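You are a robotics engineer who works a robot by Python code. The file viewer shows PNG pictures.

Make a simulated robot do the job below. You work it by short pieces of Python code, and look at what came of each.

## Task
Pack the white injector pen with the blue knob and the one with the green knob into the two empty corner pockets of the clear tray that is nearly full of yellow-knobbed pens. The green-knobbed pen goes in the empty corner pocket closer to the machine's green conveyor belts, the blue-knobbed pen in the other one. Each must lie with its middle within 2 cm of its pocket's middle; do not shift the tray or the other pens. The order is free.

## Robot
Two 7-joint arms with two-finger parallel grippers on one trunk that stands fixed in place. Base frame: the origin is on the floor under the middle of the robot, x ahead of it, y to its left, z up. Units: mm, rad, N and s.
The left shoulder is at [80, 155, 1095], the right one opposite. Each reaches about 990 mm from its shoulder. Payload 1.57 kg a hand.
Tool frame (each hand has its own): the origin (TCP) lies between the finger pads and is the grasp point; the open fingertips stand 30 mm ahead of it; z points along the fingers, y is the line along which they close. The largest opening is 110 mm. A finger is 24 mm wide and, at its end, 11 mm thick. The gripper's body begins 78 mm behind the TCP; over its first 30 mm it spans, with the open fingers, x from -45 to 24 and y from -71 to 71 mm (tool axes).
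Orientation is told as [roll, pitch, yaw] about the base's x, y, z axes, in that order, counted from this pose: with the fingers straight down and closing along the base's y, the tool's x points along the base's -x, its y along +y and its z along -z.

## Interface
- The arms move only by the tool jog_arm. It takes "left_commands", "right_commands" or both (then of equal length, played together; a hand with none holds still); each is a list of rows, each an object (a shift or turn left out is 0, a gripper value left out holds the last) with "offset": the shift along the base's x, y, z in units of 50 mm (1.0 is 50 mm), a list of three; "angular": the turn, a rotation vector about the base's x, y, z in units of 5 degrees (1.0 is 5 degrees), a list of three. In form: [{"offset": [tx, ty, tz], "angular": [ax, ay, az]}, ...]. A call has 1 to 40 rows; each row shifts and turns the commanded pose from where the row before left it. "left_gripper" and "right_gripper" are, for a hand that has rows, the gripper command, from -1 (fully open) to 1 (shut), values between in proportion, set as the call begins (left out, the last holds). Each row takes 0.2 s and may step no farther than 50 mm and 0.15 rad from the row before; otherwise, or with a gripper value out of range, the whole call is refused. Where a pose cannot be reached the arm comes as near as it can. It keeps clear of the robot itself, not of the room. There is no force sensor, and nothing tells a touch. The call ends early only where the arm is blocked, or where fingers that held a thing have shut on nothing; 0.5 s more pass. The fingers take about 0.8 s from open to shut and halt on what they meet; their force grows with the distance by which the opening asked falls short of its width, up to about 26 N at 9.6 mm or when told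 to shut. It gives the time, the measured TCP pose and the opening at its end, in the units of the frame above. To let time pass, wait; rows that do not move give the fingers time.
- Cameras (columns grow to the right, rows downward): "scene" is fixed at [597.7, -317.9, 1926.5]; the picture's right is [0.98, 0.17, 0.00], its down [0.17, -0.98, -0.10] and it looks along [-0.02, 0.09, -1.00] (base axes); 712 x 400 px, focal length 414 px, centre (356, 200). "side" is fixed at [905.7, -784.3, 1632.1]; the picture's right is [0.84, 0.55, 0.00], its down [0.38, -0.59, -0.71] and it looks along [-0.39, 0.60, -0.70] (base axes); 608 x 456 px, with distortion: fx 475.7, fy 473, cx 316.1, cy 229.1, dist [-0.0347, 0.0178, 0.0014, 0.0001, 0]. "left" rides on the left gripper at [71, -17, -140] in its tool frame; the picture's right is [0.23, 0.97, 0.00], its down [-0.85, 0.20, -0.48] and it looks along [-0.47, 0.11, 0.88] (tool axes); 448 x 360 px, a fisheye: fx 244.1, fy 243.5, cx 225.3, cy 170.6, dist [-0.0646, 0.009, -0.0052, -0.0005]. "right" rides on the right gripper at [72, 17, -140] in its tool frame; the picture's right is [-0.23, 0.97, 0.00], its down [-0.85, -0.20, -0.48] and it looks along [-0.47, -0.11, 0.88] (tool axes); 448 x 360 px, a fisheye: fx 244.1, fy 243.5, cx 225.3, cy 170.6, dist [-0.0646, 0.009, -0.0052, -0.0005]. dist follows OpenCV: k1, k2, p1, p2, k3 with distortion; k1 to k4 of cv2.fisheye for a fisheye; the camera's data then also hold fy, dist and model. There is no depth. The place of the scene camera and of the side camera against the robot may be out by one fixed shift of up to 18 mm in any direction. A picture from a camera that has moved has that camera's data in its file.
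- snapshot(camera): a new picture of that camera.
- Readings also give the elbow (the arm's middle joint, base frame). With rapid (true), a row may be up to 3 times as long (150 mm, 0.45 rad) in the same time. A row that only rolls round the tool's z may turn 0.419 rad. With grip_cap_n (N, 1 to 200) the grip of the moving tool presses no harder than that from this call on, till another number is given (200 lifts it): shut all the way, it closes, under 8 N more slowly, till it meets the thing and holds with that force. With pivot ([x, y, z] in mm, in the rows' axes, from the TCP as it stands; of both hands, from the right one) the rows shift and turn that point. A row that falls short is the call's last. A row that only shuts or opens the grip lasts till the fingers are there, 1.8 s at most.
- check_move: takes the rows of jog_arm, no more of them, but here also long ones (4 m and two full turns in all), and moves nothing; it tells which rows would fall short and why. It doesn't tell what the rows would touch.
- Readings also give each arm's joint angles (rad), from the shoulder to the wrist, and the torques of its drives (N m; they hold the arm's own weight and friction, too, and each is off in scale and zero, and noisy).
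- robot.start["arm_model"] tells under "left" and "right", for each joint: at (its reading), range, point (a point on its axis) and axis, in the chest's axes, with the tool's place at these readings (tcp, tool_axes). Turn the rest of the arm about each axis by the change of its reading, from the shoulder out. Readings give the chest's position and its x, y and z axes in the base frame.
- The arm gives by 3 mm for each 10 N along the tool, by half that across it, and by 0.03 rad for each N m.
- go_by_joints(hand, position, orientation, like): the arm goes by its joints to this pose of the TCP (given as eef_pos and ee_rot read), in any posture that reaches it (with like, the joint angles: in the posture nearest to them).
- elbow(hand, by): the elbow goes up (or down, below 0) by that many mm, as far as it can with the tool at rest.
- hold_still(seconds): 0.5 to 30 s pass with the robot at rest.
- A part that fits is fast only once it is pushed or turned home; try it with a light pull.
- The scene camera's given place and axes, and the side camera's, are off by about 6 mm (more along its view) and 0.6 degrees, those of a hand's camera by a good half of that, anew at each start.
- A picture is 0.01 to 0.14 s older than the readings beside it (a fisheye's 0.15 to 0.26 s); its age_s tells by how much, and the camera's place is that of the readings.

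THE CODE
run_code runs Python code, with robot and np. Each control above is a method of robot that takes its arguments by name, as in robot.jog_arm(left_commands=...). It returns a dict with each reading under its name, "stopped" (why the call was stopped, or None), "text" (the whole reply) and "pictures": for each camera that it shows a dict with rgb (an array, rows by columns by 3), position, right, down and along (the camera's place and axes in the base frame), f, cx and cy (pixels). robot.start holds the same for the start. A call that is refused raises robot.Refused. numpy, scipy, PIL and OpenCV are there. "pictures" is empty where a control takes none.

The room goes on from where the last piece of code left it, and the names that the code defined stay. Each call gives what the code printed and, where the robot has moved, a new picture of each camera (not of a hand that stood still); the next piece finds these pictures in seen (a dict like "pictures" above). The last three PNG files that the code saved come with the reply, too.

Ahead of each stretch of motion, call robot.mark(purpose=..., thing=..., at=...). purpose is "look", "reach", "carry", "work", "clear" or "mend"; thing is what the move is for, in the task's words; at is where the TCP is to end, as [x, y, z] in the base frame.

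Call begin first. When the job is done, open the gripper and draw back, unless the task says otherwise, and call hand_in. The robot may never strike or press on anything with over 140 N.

Request:
begin()

```text
The code runs in /workdir/runs/start0.
time: 0.0
left_eef_pos: [559.0, -6.8, 1261.5]
left_ee_rot: [0.0, 0.002, 0.0]
left_gripper_width: 110.1
left_joint angles: [-0.489, 0.367, -0.075, 1.239, -0.12, 1.602, 0.419]
left_joint torques: [-3.4, -16.88, 2.66, -8.9, -0.13, -0.03, -0.01]
left_elbow: [240.1, 133.5, 1452.4]
right_eef_pos: [345.5, -379.2, 1235.3]
right_ee_rot: [0.0, 0.001, 0.0]
right_gripper_width: 109.9
right_joint angles: [0.482, -0.206, -0.051, 1.819, -0.148, 1.447, -0.52]
right_joint torques: [-0.61, -6.58, 1.34, -7.84, -0.03, 0.09, -0.05]
right_elbow: [46.0, -200.3, 1486.5]
chest position: [81.7, -0.6, 1094.6]
chest axes: [[1.0, 0.0002, -0.0024], [-0.0002, 1.0, 0.0007], [0.0024, -0.0007, 1.0]]
at 0 s; pictures: scene, right, left, side
```

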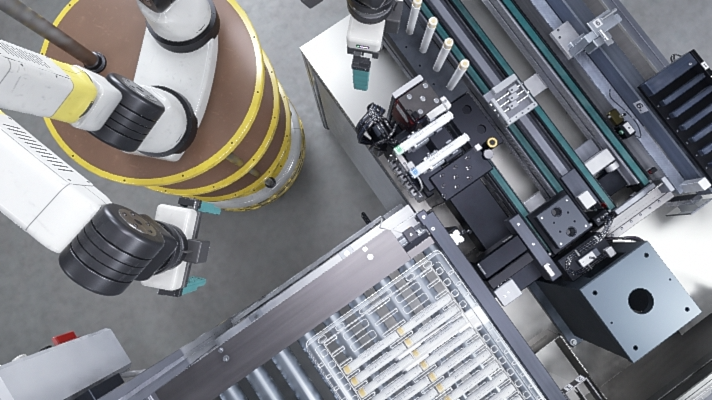

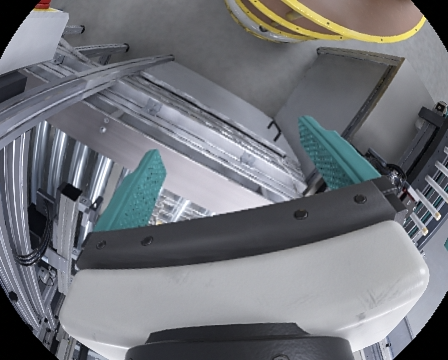

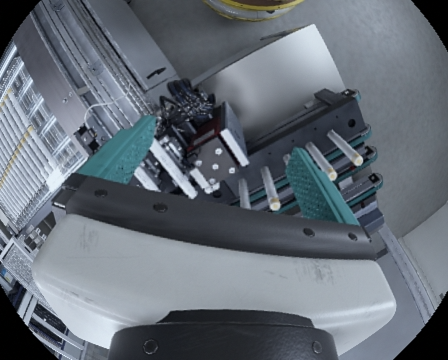

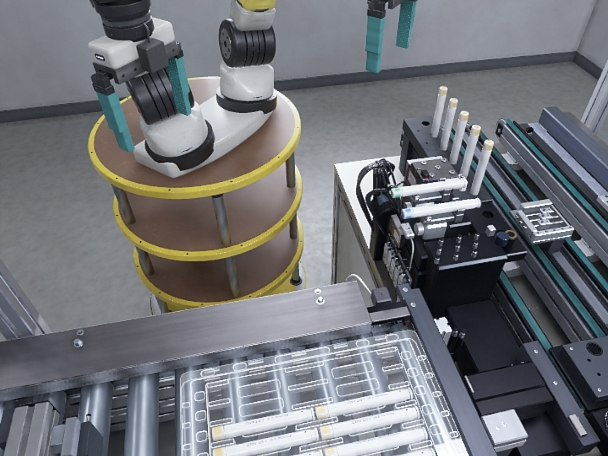

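```python
from PIL import Image
import os
print(os.getcwd())
S=robot.start
print(S.keys())
for k,p in S['pictures'].items():
    print(k,{a:(b if a!='rgb' else b.shape) for a,b in p.items()})
print(S['arm_model'])
def crop(p,box,s,name):
    im=Image.fromarray(p['rgb'] if isinstance(p,dict) else p).crop(box)
    im=im.resize((im.width*s,im.height*s),Image.BICUBIC); im.save(name)
crop(S['pictures']['scene'],(350,70,530,220),6,'a.png')
crop(S['pictures']['scene'],(290,220,560,400),5,'b.png')
crop(S['pictures']['side'],(350,130,530,280),6,'c.png')
```

```text
/workdir/runs/start0
dict_keys(['stopped', 'text', 'time', 'left_eef_pos', 'left_ee_rot', 'left_gripper_width', 'left_joint angles', 'left_joint torques', 'left_elbow', 'right_eef_pos', 'right_ee_rot', 'right_gripper_width', 'right_joint angles', 'right_joint torques', 'right_elbow', 'chest position', 'chest axes', 'pictures', 'arm_model'])
scene {'position': array([ 597.7, -317.9, 1926.5]), 'right': array([0.985 , 0.1723, 0.    ]), 'down': array([ 0.1715, -0.9805, -0.0959]), 'along': array([-0.0165,  0.0944, -0.9954]), 'f': 414.5, 'cx': 356.0, 'cy': 200.0, 'age_s': 0.054, 'rgb': (400, 712, 3)}
right {'position': array([ 274.6, -362.4, 1375.9]), 'right': array([ 2.282e-01,  9.736e-01, -4.000e-04]), 'down': array([ 0.8552, -0.2003,  0.4781]), 'along': array([ 0.4655, -0.1095, -0.8783]), 'f': 244.1, 'cx': 225.3, 'cy': 170.6, 'fy': 243.5, 'dist': array([-0.0646,  0.009 , -0.0052, -0.0005]), 'model': 'fisheye', 'age_s': 0.195, 'rgb': (360, 448, 3)}
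left {'position': array([ 486.6,  -22.6, 1399. ]), 'right': array([-0.2271,  0.9738,  0.0011]), 'down': array([0.8561, 0.1992, 0.477 ]), 'along': array([ 0.4642,  0.1094, -0.8789]), 'f': 244.1, 'cx': 225.3, 'cy': 170.6, 'fy': 243.5, 'dist': array([-0.0646,  0.009 , -0.0052, -0.0005]), 'model': 'fisheye', 'age_s': 0.173, 'rgb': (360, 448, 3)}
side {'position': array([ 905.7, -784.3, 1632.1]), 'right': array([0.8382, 0.5453, 0.    ]), 'down': array([ 0.3816, -0.5865, -0.7144]), 'along': array([-0.3896,  0.5988, -0.6997]), 'f': 475.7, 'cx': 316.1, 'cy': 229.1, 'fy': 473.0, 'dist': array([-0.0347,  0.0178,  0.0014,  0.0001,  0.    ]), 'model': 'radial', 'age_s': 0.046, 'rgb': (456, 608, 3)}
{'left': {'at': [-0.48922, 0.36634, -0.07453, 1.23849, -0.12008, 1.60151, 0.41888], 'range': [[-2.25147, 2.25147], [-1.46608, 2.05949], [-2.56563, 2.56563], [0.03491, 2.56563], [-2.86234, 2.86234], [-2.00713, 2.00713], [-3.00197, 3.00197]], 'point': [[-2.3, 131.8, -147.9], [-2.6, 155.8, 0.2], [34.3, 153.8, 111.9], [153.5, 132.8, 361.3], [255.8, 92.3, 403.4], [471.7, -3.8, 411.5], [472.0, -3.8, 341.5]], 'axis': [[-0.0024, 0.16, 0.9871], [0.4703, 0.8713, -0.1401], [-0.3139, 0.0168, -0.9493], [0.4075, 0.9055, -0.1187], [-0.9131, 0.4064, -0.0345], [0.4066, 0.9136, 0.0009], [-0.0039, 0.0007, 1.0]], 'slides': [False, False, False, False, False, False, False], 'tcp': [472.7, -3.9, 168.5], 'tool_axes': [[-1.0, -0.0003, -0.0039], [-0.0003, 1.0, -0.0007], [0.0039, -0.0007, -1.0]]}, 'right': {'at': [0.48154, -0.20577, -0.05131, 1.81863, -0.14853, 1.44688, -0.52011], 'range': [[-2.25147, 2.25147], [-1.46608, 2.05949], [-2.56563, 2.56563], [0.03491, 2.56563], [-2.86234, 2.86234], [-2.00713, 2.00713], [-3.00197, 3.00197]], 'point': [[-2.3, -130.4, -147.7], [-2.6, -154.2, 0.4], [-24.2, -161.5, 115.9], [-42.1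, -198.7, 390.0], [54.9, -260.8, 414.5], [258.7, -377.5, 386.1], [259.0, -377.5, 316.1]], 'axis': [[0.0024, 0.1586, -0.9873], [0.4629, 0.875, 0.1417], [-0.1834, -0.0619, 0.9811], [0.5067, 0.8493, 0.1482], [0.8616, -0.4931, -0.12], [0.4968, 0.8678, 0.0013], [0.0038, -0.0007, -1.0]], 'slides': [False, False, False, False, False, False, False], 'tcp': [259.6, -377.6, 143.1], 'tool_axes': [[-1.0, -0.0002, -0.0038], [-0.0002, 1.0, -0.0007], [0.0038, -0.0007, -1.0]]}}
at 0 s; pictures: a.png, b.png, c.png
```

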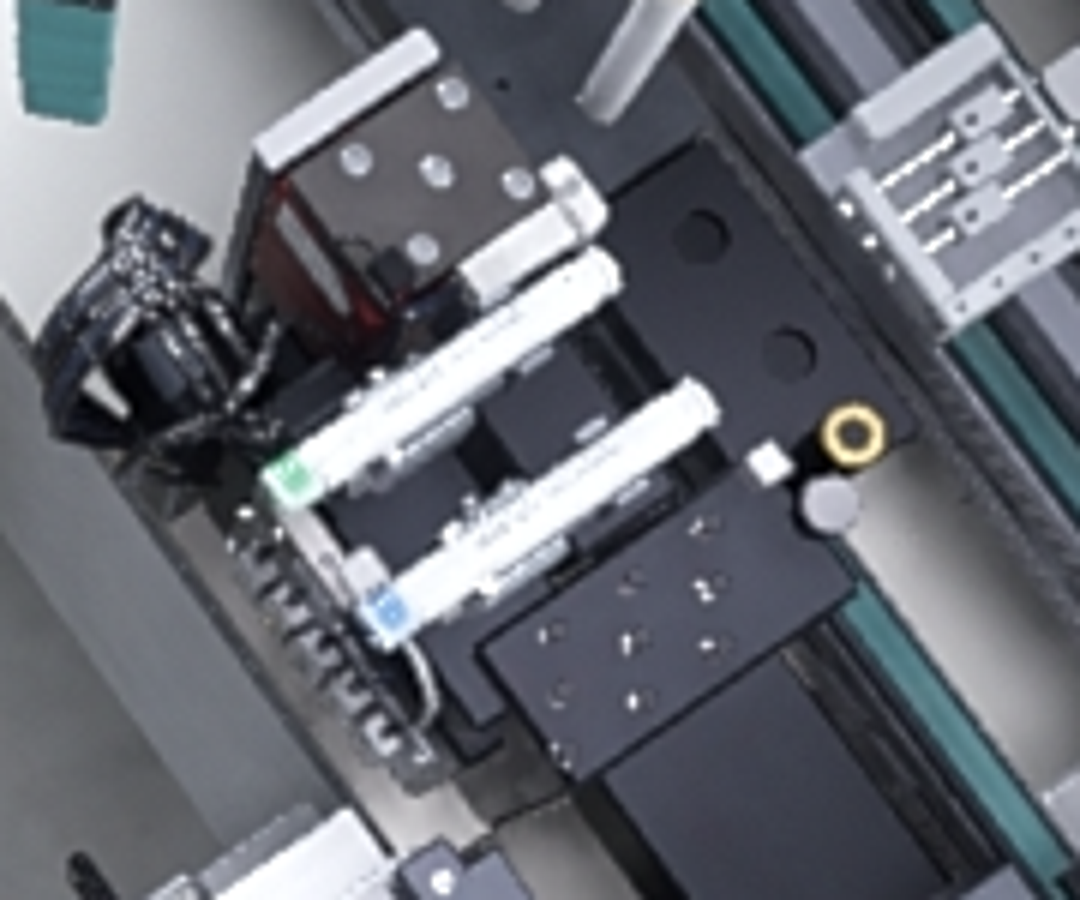

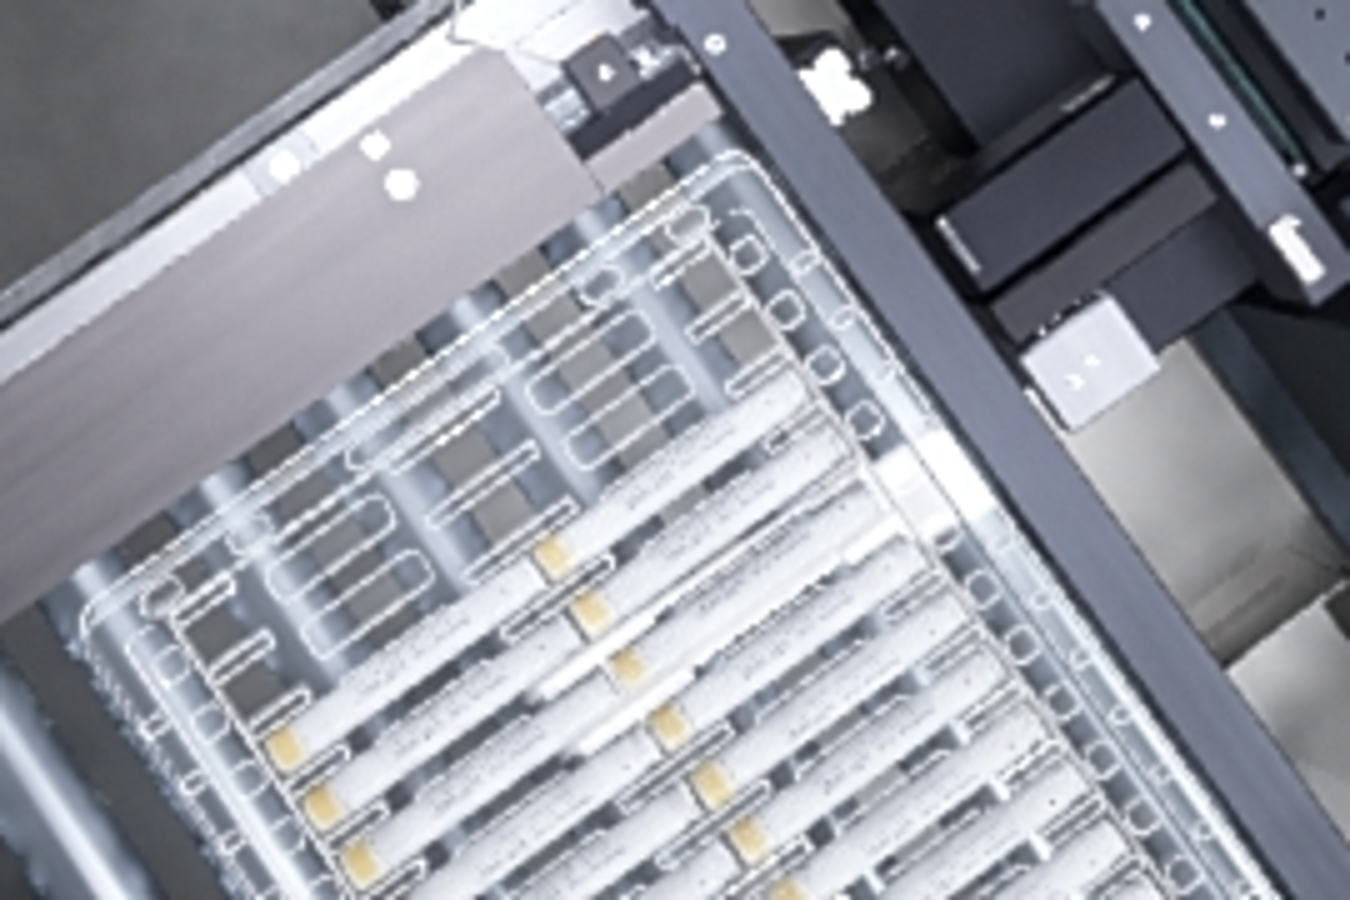

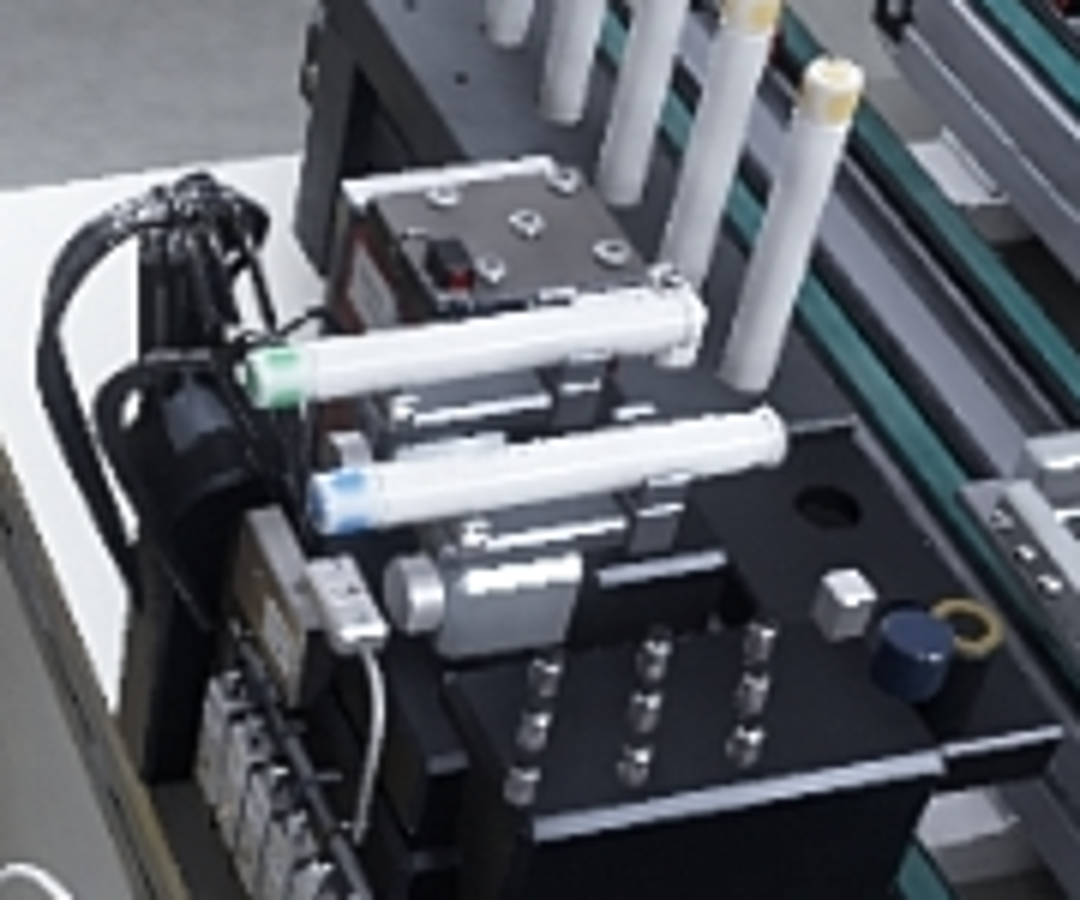

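```python
def avg(cam,n=8):
    L=[]
    for i in range(n):
        r=robot.snapshot(camera=cam); p=r['pictures'][cam]; L.append(p['rgb'].astype(float))
    p=dict(p); p['rgb']=np.clip(np.mean(L,0)+.5,0,255).astype(np.uint8); return p
P0={c:avg(c) for c in ['scene','side','left','right']}
crop(P0['side'],(165,300,475,456),5,'a.png')
crop(P0['left'],(110,60,320,230),6,'b.png')
crop(P0['scene'],(295,240,475,400),7,'c.png')
```

```text
at 0 s; pictures: a.png, b.png, c.png
```

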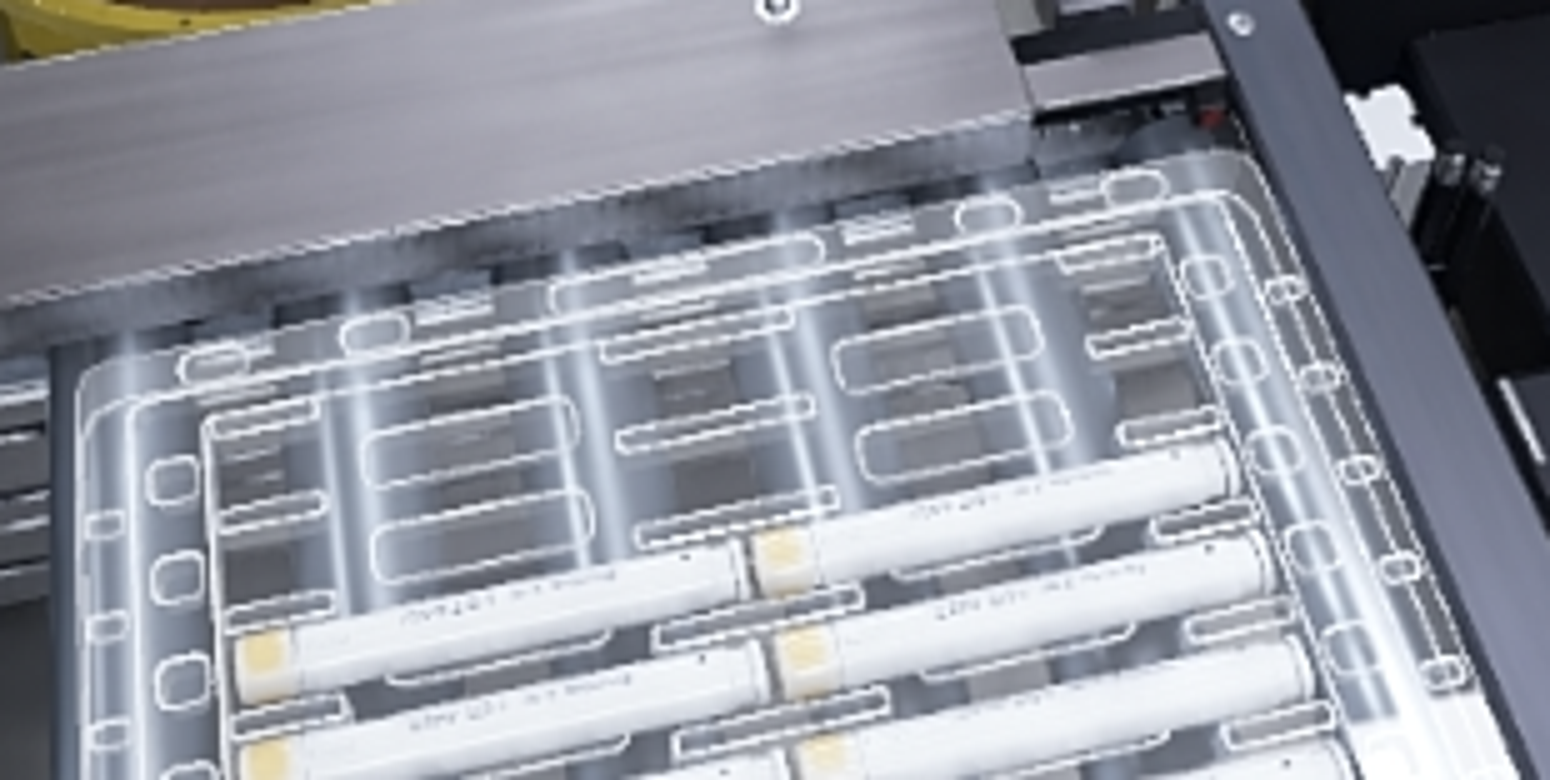

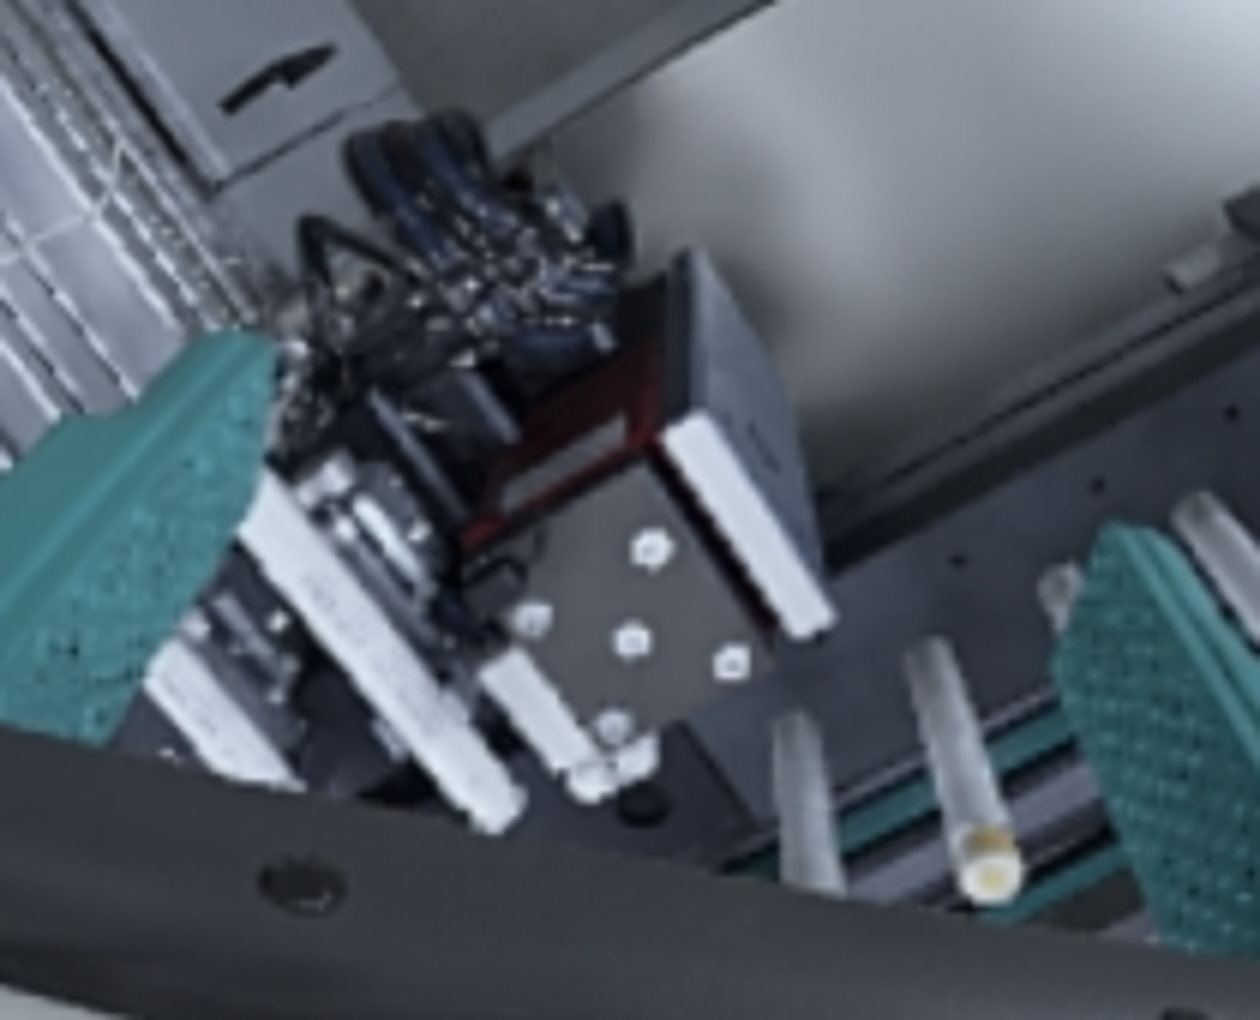

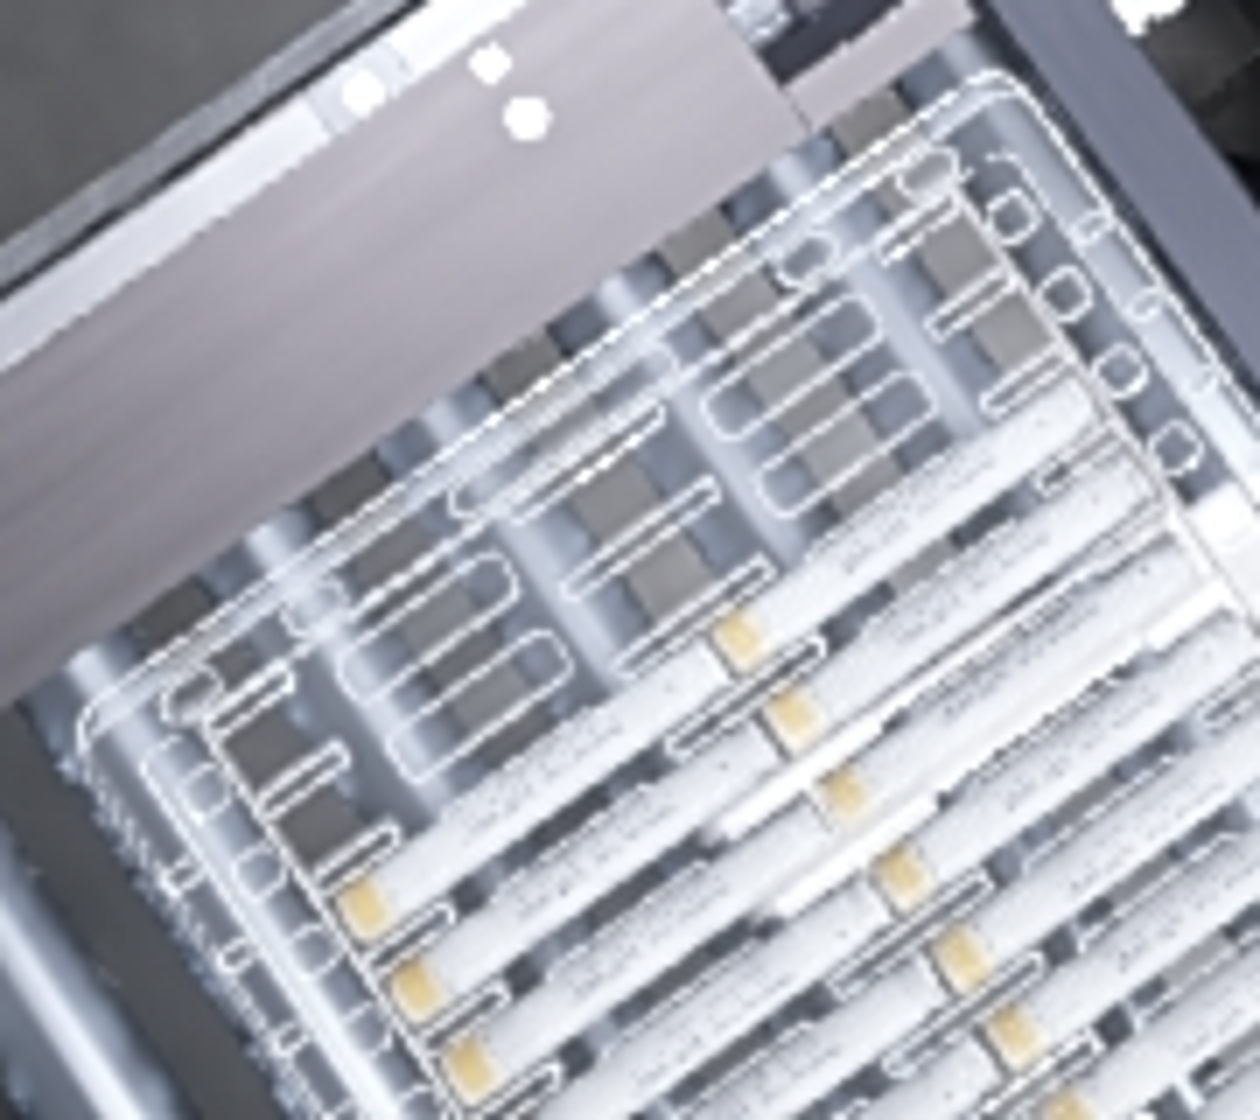

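```python
import cv2
from scipy.spatial.transform import Rotation as Rot
from scipy.optimize import least_squares
np.set_printoptions(precision=2,suppress=True,linewidth=150)
def Rm(p): return np.array([p['right'],p['down'],p['along']])
def Km(p): return np.array([[p['f'],0,p['cx']],[0,p.get('fy',p['f']),p['cy']],[0,0,1.]])
def ray(p,uv):
    uv=np.array(uv,float).reshape(1,1,2)
    m=p.get('model')
    if m=='fisheye': n=cv2.fisheye.undistortPoints(uv,Km(p),np.array(p['dist'],float)).ravel()
    elif m=='radial': n=cv2.undistortPoints(uv,Km(p),np.array(p['dist'],float)).ravel()
    else: n=(uv.ravel()-[p['cx'],p['cy']])/p['f']
    d=Rm(p).T@np.array([n[0],n[1],1]); return d/np.linalg.norm(d)
def proj(p,X):
    X=np.atleast_2d(np.array(X,float)); c=(X-p['position'])@Rm(p).T
    m=p.get('model'); K=Km(p)
    if m=='fisheye':
        r=np.hypot(c[:,0],c[:,1]); th=np.arctan2(r,c[:,2]); k=p['dist']
        td=th*(1+k[0]*th**2+k[1]*th**4+k[2]*th**6+k[3]*th**8)
        n=c[:,:2]*(td/np.maximum(r,1e-9))[:,None]
    elif m=='radial':
        return cv2.projectPoints(c,np.zeros(3),np.zeros(3),K,np.array(p['dist'],float))[0].reshape(-1,2)
    else: n=c[:,:2]/c[:,2:]
    return n*[K[0,0],K[1,1]]+[K[0,2],K[1,2]]
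def tri(obs):
    A=np.zeros((3,3));b=np.zeros(3)
    for p,uv in obs:
        d=ray(p,uv);M=np.eye(3)-np.outer(d,d);A+=M;b+=M@p['position']
    X=np.linalg.solve(A,b)
    return X,[round(float(np.linalg.norm(np.cross(X-p['position'],ray(p,uv)))),1) for p,uv in obs]
def onz(p,uv,z):
    d=ray(p,uv);return p['position']+d*(z-p['position'][2])/d[2]
sc,sd,lf=P0['scene'],P0['side'],P0['left']
A=lambda x,y:(350+x/6,70+y/6)
C=lambda x,y:(350+x/6,130+y/6)
Lc=lambda x,y:(110+x/6,60+y/6)
T1=lambda x,y:(295+x/7,240+y/7)
T2=lambda x,y:(165+x/5,300+y/5)
pts={'gknob':(A(290,479),C(275,377)),'gend':(A(611,265),C(700,316)),'bknob':(A(386,610),C(340,501)),'bend':(A(710,398),C(781,436)),
'bolt_c':(A(436,170),C(526,222)),'bolt1':(A(356,160),C(443,195)),'bolt2':(A(452,92),C(565,179)),'bolt3':(A(518,182),C(610,251)),'bolt4':(A(422,248),C(489,267)),
'ring':(A(853,434),C(965,627)),'cube':(A(770,463),C(848,590)),'cyl':(A(831,503),C(914,632)),'hole':(A(790,353),C(828,507)),
'yL1':(T1(364,908),T2(263,660)),'yR1':(T1(740,637),T2(784,555)),'yL2':(T1(417,987),T2(265,768)),'yR2':(T1(794,713),T2(805,655)),
'ribM1a':(T1(566,593),T2(617,442)),'ribM1b':(T1(716,485),T2(814,404)),'ribM2a':(T1(618,670),T2(637,538)),'ribM2b':(T1(768,563),T2(836,495)),'ribM0b':(T1(663,410),T2(794,316)),
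'ribL0':(T1(293,677),T2(319,408)),'ribL1':(T1(346,752),T2(326,501)),'ribL2':(T1(398,834),T2(335,601)),
'ribR0':(T1(880,255),T2(1058,262)),'ribR1':(T1(931,331),T2(1089,348)),'ribR2':(T1(984,408),T2(1119,436)),
'sqR0':(T1(1011,216),T2(1205,277)),'sqR1':(T1(1066,293),T2(1239,363)),'sqR2':(T1(1121,370),T2(1275,452)),
'ovR':(T1(927,173),T2(1135,188)),'ovR2':(T1(806,258),T2(988,215)),'ovL':(T1(191,695),T2(213,365)),'ovL2':(T1(313,608),T2(376,334)),
'screw':(T1(527,118),T2(777,3)),'screw2':((290+715/5,220+44/5),T2(1241,22))}
X0={}
for k,(a,b) in pts.items():
    X,e=tri([(sc,a),(sd,b)]);X0[k]=X;print(k,X,e)
for k,uv in {'bolt_c':Lc(631,640),'bolt1':Lc(651,548),'bolt2':Lc(732,663),'bolt3':Lc(612,726),'bolt4':Lc(532,619),'gend':Lc(503,818)}.items():
    print(k,tri([(sc,pts[k][0]),(sd,pts[k][1]),(lf,uv)]),proj(lf,X0[k]),uv)
```

```text
gknob [ 653.04 -111.73 1043.36] [1.7, 1.7]
gend [ 756.13  -14.09 1048.07] [0.2, 0.2]
bknob [ 695.15 -152.49 1041.55] [1.5, 1.5]
bend [ 798.59  -56.37 1047.16] [0.1, 0.1]
bolt_c [ 687.45   11.37 1042.26] [1.2, 1.2]
bolt1 [ 657.71    9.69 1042.75] [1.6, 1.6]
bolt2 [ 688.94   41.54 1042.6 ] [0.8, 0.8]
bolt3 [ 717.67   12.15 1042.  ] [1.3, 1.3]
bolt4 [ 686.86  -18.38 1041.82] [1.5, 1.5]
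ring [868.51 -43.42 989.59] [0.6, 0.6]
cube [ 833.92  -64.83 1005.4 ] [0.2, 0.2]
cyl [ 857.59  -77.13 1009.83] [0.1, 0.1]
hole [ 824.57  -28.24 1010.45] [10.2, 10.2]
yL1 [ 627.29 -620.09  925.44] [2.2, 2.2]
yR1 [ 737.84 -509.96  926.61] [0.2, 0.2]
yL2 [ 648.66 -642.86  924.3 ] [2.9, 2.9]
yR2 [ 759.62 -531.82  925.27] [0.6, 0.6]
ribM1a [ 675.94 -506.84  928.01] [2.4, 2.4]
ribM1b [ 720.43 -462.47  928.22] [1.6, 1.6]
ribM2a [ 698.11 -528.78  925.6 ] [1.8, 1.8]
ribM2b [ 742.13 -484.73  927.77] [1.3, 1.3]
ribM0b [ 698.72 -440.66  930.48] [1.3, 1.3]
ribL0 [ 590.36 -549.7   929.33] [2.7, 2.7]
ribL1 [ 611.85 -571.52  926.85] [3.1, 3.1]
ribL2 [ 634.04 -594.57  926.08] [2.5, 2.5]
ribR0 [ 762.24 -376.92  932.59] [1.3, 1.3]
ribR1 [ 784.39 -398.71  930.17] [0.5, 0.5]
ribR2 [ 806.29 -420.82  929.68] [0.2, 0.2]
sqR0 [ 804.87 -355.89  932.29] [0.3, 0.3]
sqR1 [ 827.45 -378.07  931.42] [0.1, 0.1]
sqR2 [ 849.83 -400.11  931.27] [0.1, 0.1]
ovR [ 772.34 -346.11  945.57] [0.1, 0.1]
ovR2 [ 736.48 -381.2   944.78] [0.8, 0.8]
ovL [ 557.55 -559.6   939.17] [3.5, 3.5]
ovL2 [ 593.38 -523.75  940.25] [2.2, 2.2]
screw [ 635.58 -351.81  955.53] [1.9, 1.9]
screw2 [ 772.57 -260.85  942.03] [0.4, 0.4]
bolt_c (array([ 683.59,   10.05, 1037.94]), [6.2, 4.4, 10.3]) [[217.62 175.67]] (215.16666666666669, 166.66666666666669)
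bolt1 (array([ 653.81,    8.74, 1038.71]), [6.3, 3.7, 9.6]) [[220.49 160.15]] (218.5, 151.33333333333331)
bolt2 (array([ 684.97,   40.15, 1037.79]), [6.1, 5.2, 11.0]) [[234.79 179.99]] (232.0, 170.5)
bolt3 (array([ 713.8 ,   11.  , 1036.83]), [6.5, 4.8, 10.9]) [[214.41 190.28]] (212.0, 181.0)
bolt4 (array([ 683.07,  -19.16, 1037.44]), [6.1, 3.8, 9.5]) [[200.38 171.74]] (198.66666666666669, 163.16666666666669)
gend (array([ 752.06,  -14.7 , 1041.31]), [5.6, 6.9, 12.1]) [[195.78 206.52]] (193.83333333333331, 196.33333333333334)
at 0 s; pictures: none, as the robot has not moved
```

```python
from PIL import ImageDraw
R0=np.diag([-1.,1,-1])
def Rtool(rpy): return Rot.from_euler('xyz',rpy).as_matrix()@R0
def tips(pos,rpy,w):
    R=Rtool(rpy);L=[]
    for s in(-1,1):
        for x in(-12,12):
            for y in (w/2,w/2+11): L.append(np.array(pos)+R@[x,s*y,30])
    return np.array(L)
def cropm(p,box,s,X=None,col='red',r=2):
    im=Image.fromarray(p['rgb']).crop(box); im=im.resize((im.width*s,im.height*s),Image.BICUBIC)
    if X is not None:
        d=ImageDraw.Draw(im)
        for u,v in proj(p,X):
            x,y=(u-box[0])*s,(v-box[1])*s; d.ellipse((x-r,y-r,x+r,y+r),fill=col)
    return im
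def cat(ims,name):
    W=sum(i.width for i in ims);H=max(i.height for i in ims);o=Image.new('RGB',(W,H));x=0
    for i in ims:o.paste(i,(x,0));x+=i.width
    o.save(name)
tl=tips(S['left_eef_pos'],S['left_ee_rot'],110);tr=tips(S['right_eef_pos'],S['right_ee_rot'],110)
cat([cropm(sc,(330,0,400,100),8,tl),cropm(sc,(160,190,240,305),8,tr)],'a.png')
cat([cropm(sd,(355,0,425,85),8,tl),cropm(sd,(90,50,205,160),8,tr)],'b.png')
cat([cropm(lf,(60,90,380,240),4,tl)],'c.png')
```

```text
at 0 s; pictures: a.png, b.png, c.png
```

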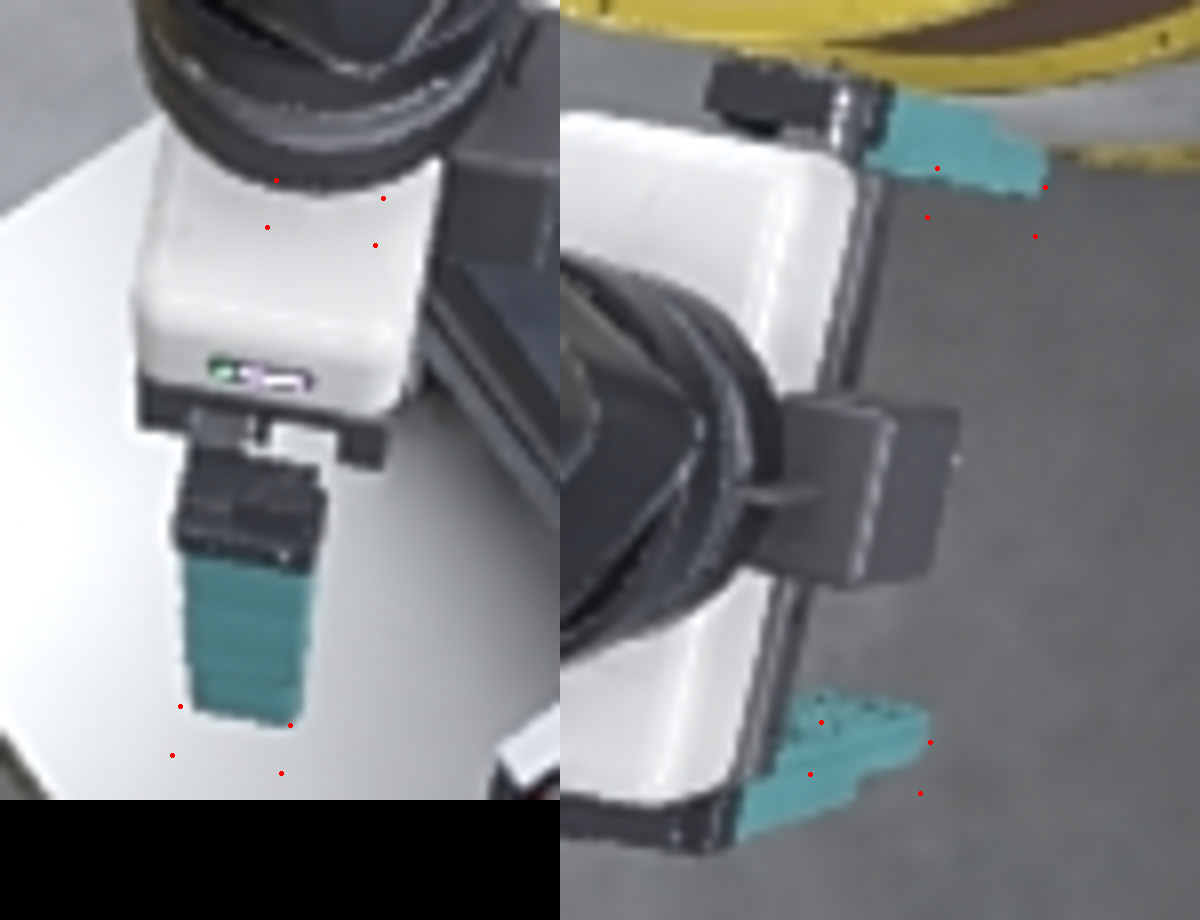

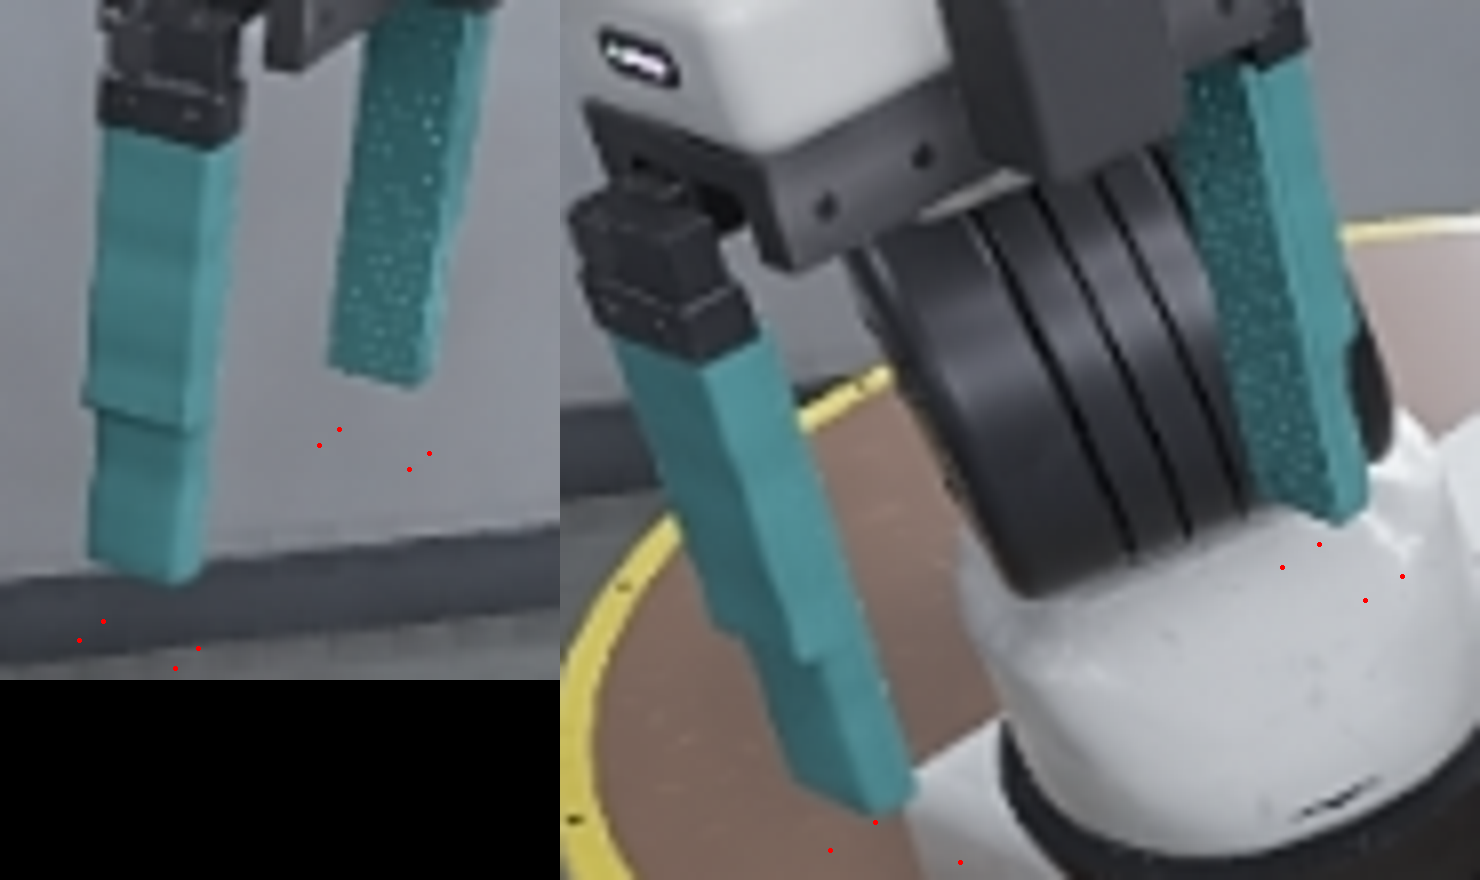

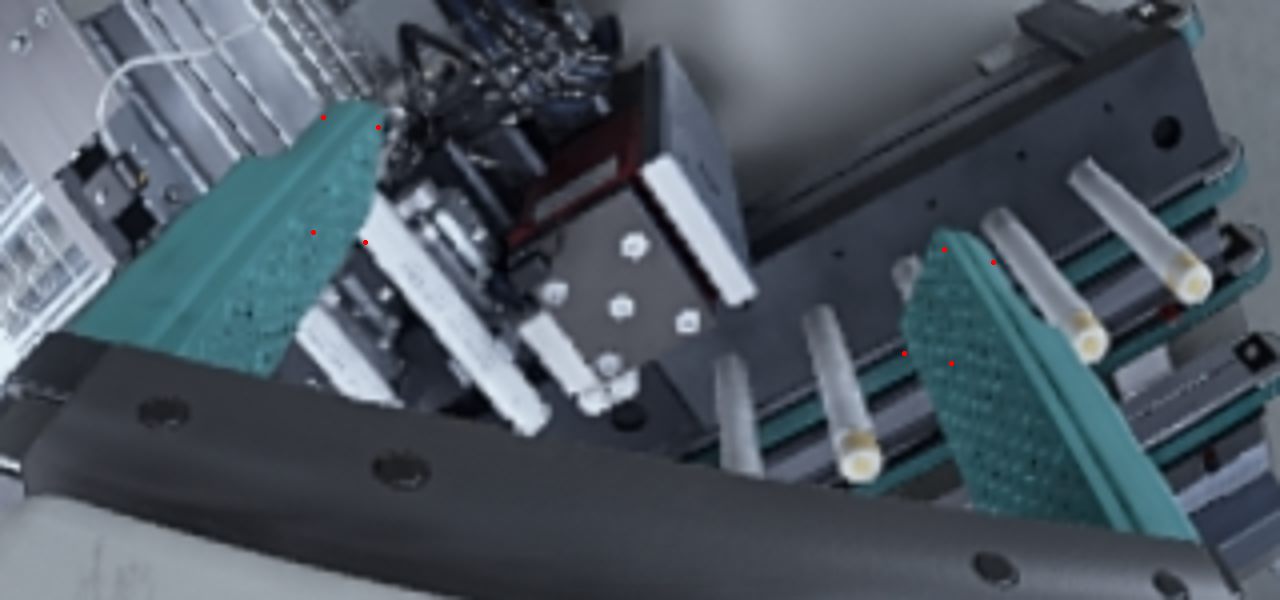

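```python
rt=P0['right']
cat([cropm(rt,(80,100,448,250),4,np.vstack([tr]+[X0[k] for k in X0]))],'a.png')
cat([cropm(lf,(0,60,130,240),7,np.vstack([X0[k] for k in X0]))],'b.png')
cat([cropm(sc,(390,0,500,110),6),cropm(sd,(400,75,510,205),6)],'c.png')
```

```text
at 0 s; pictures: a.png, b.png, c.png
```

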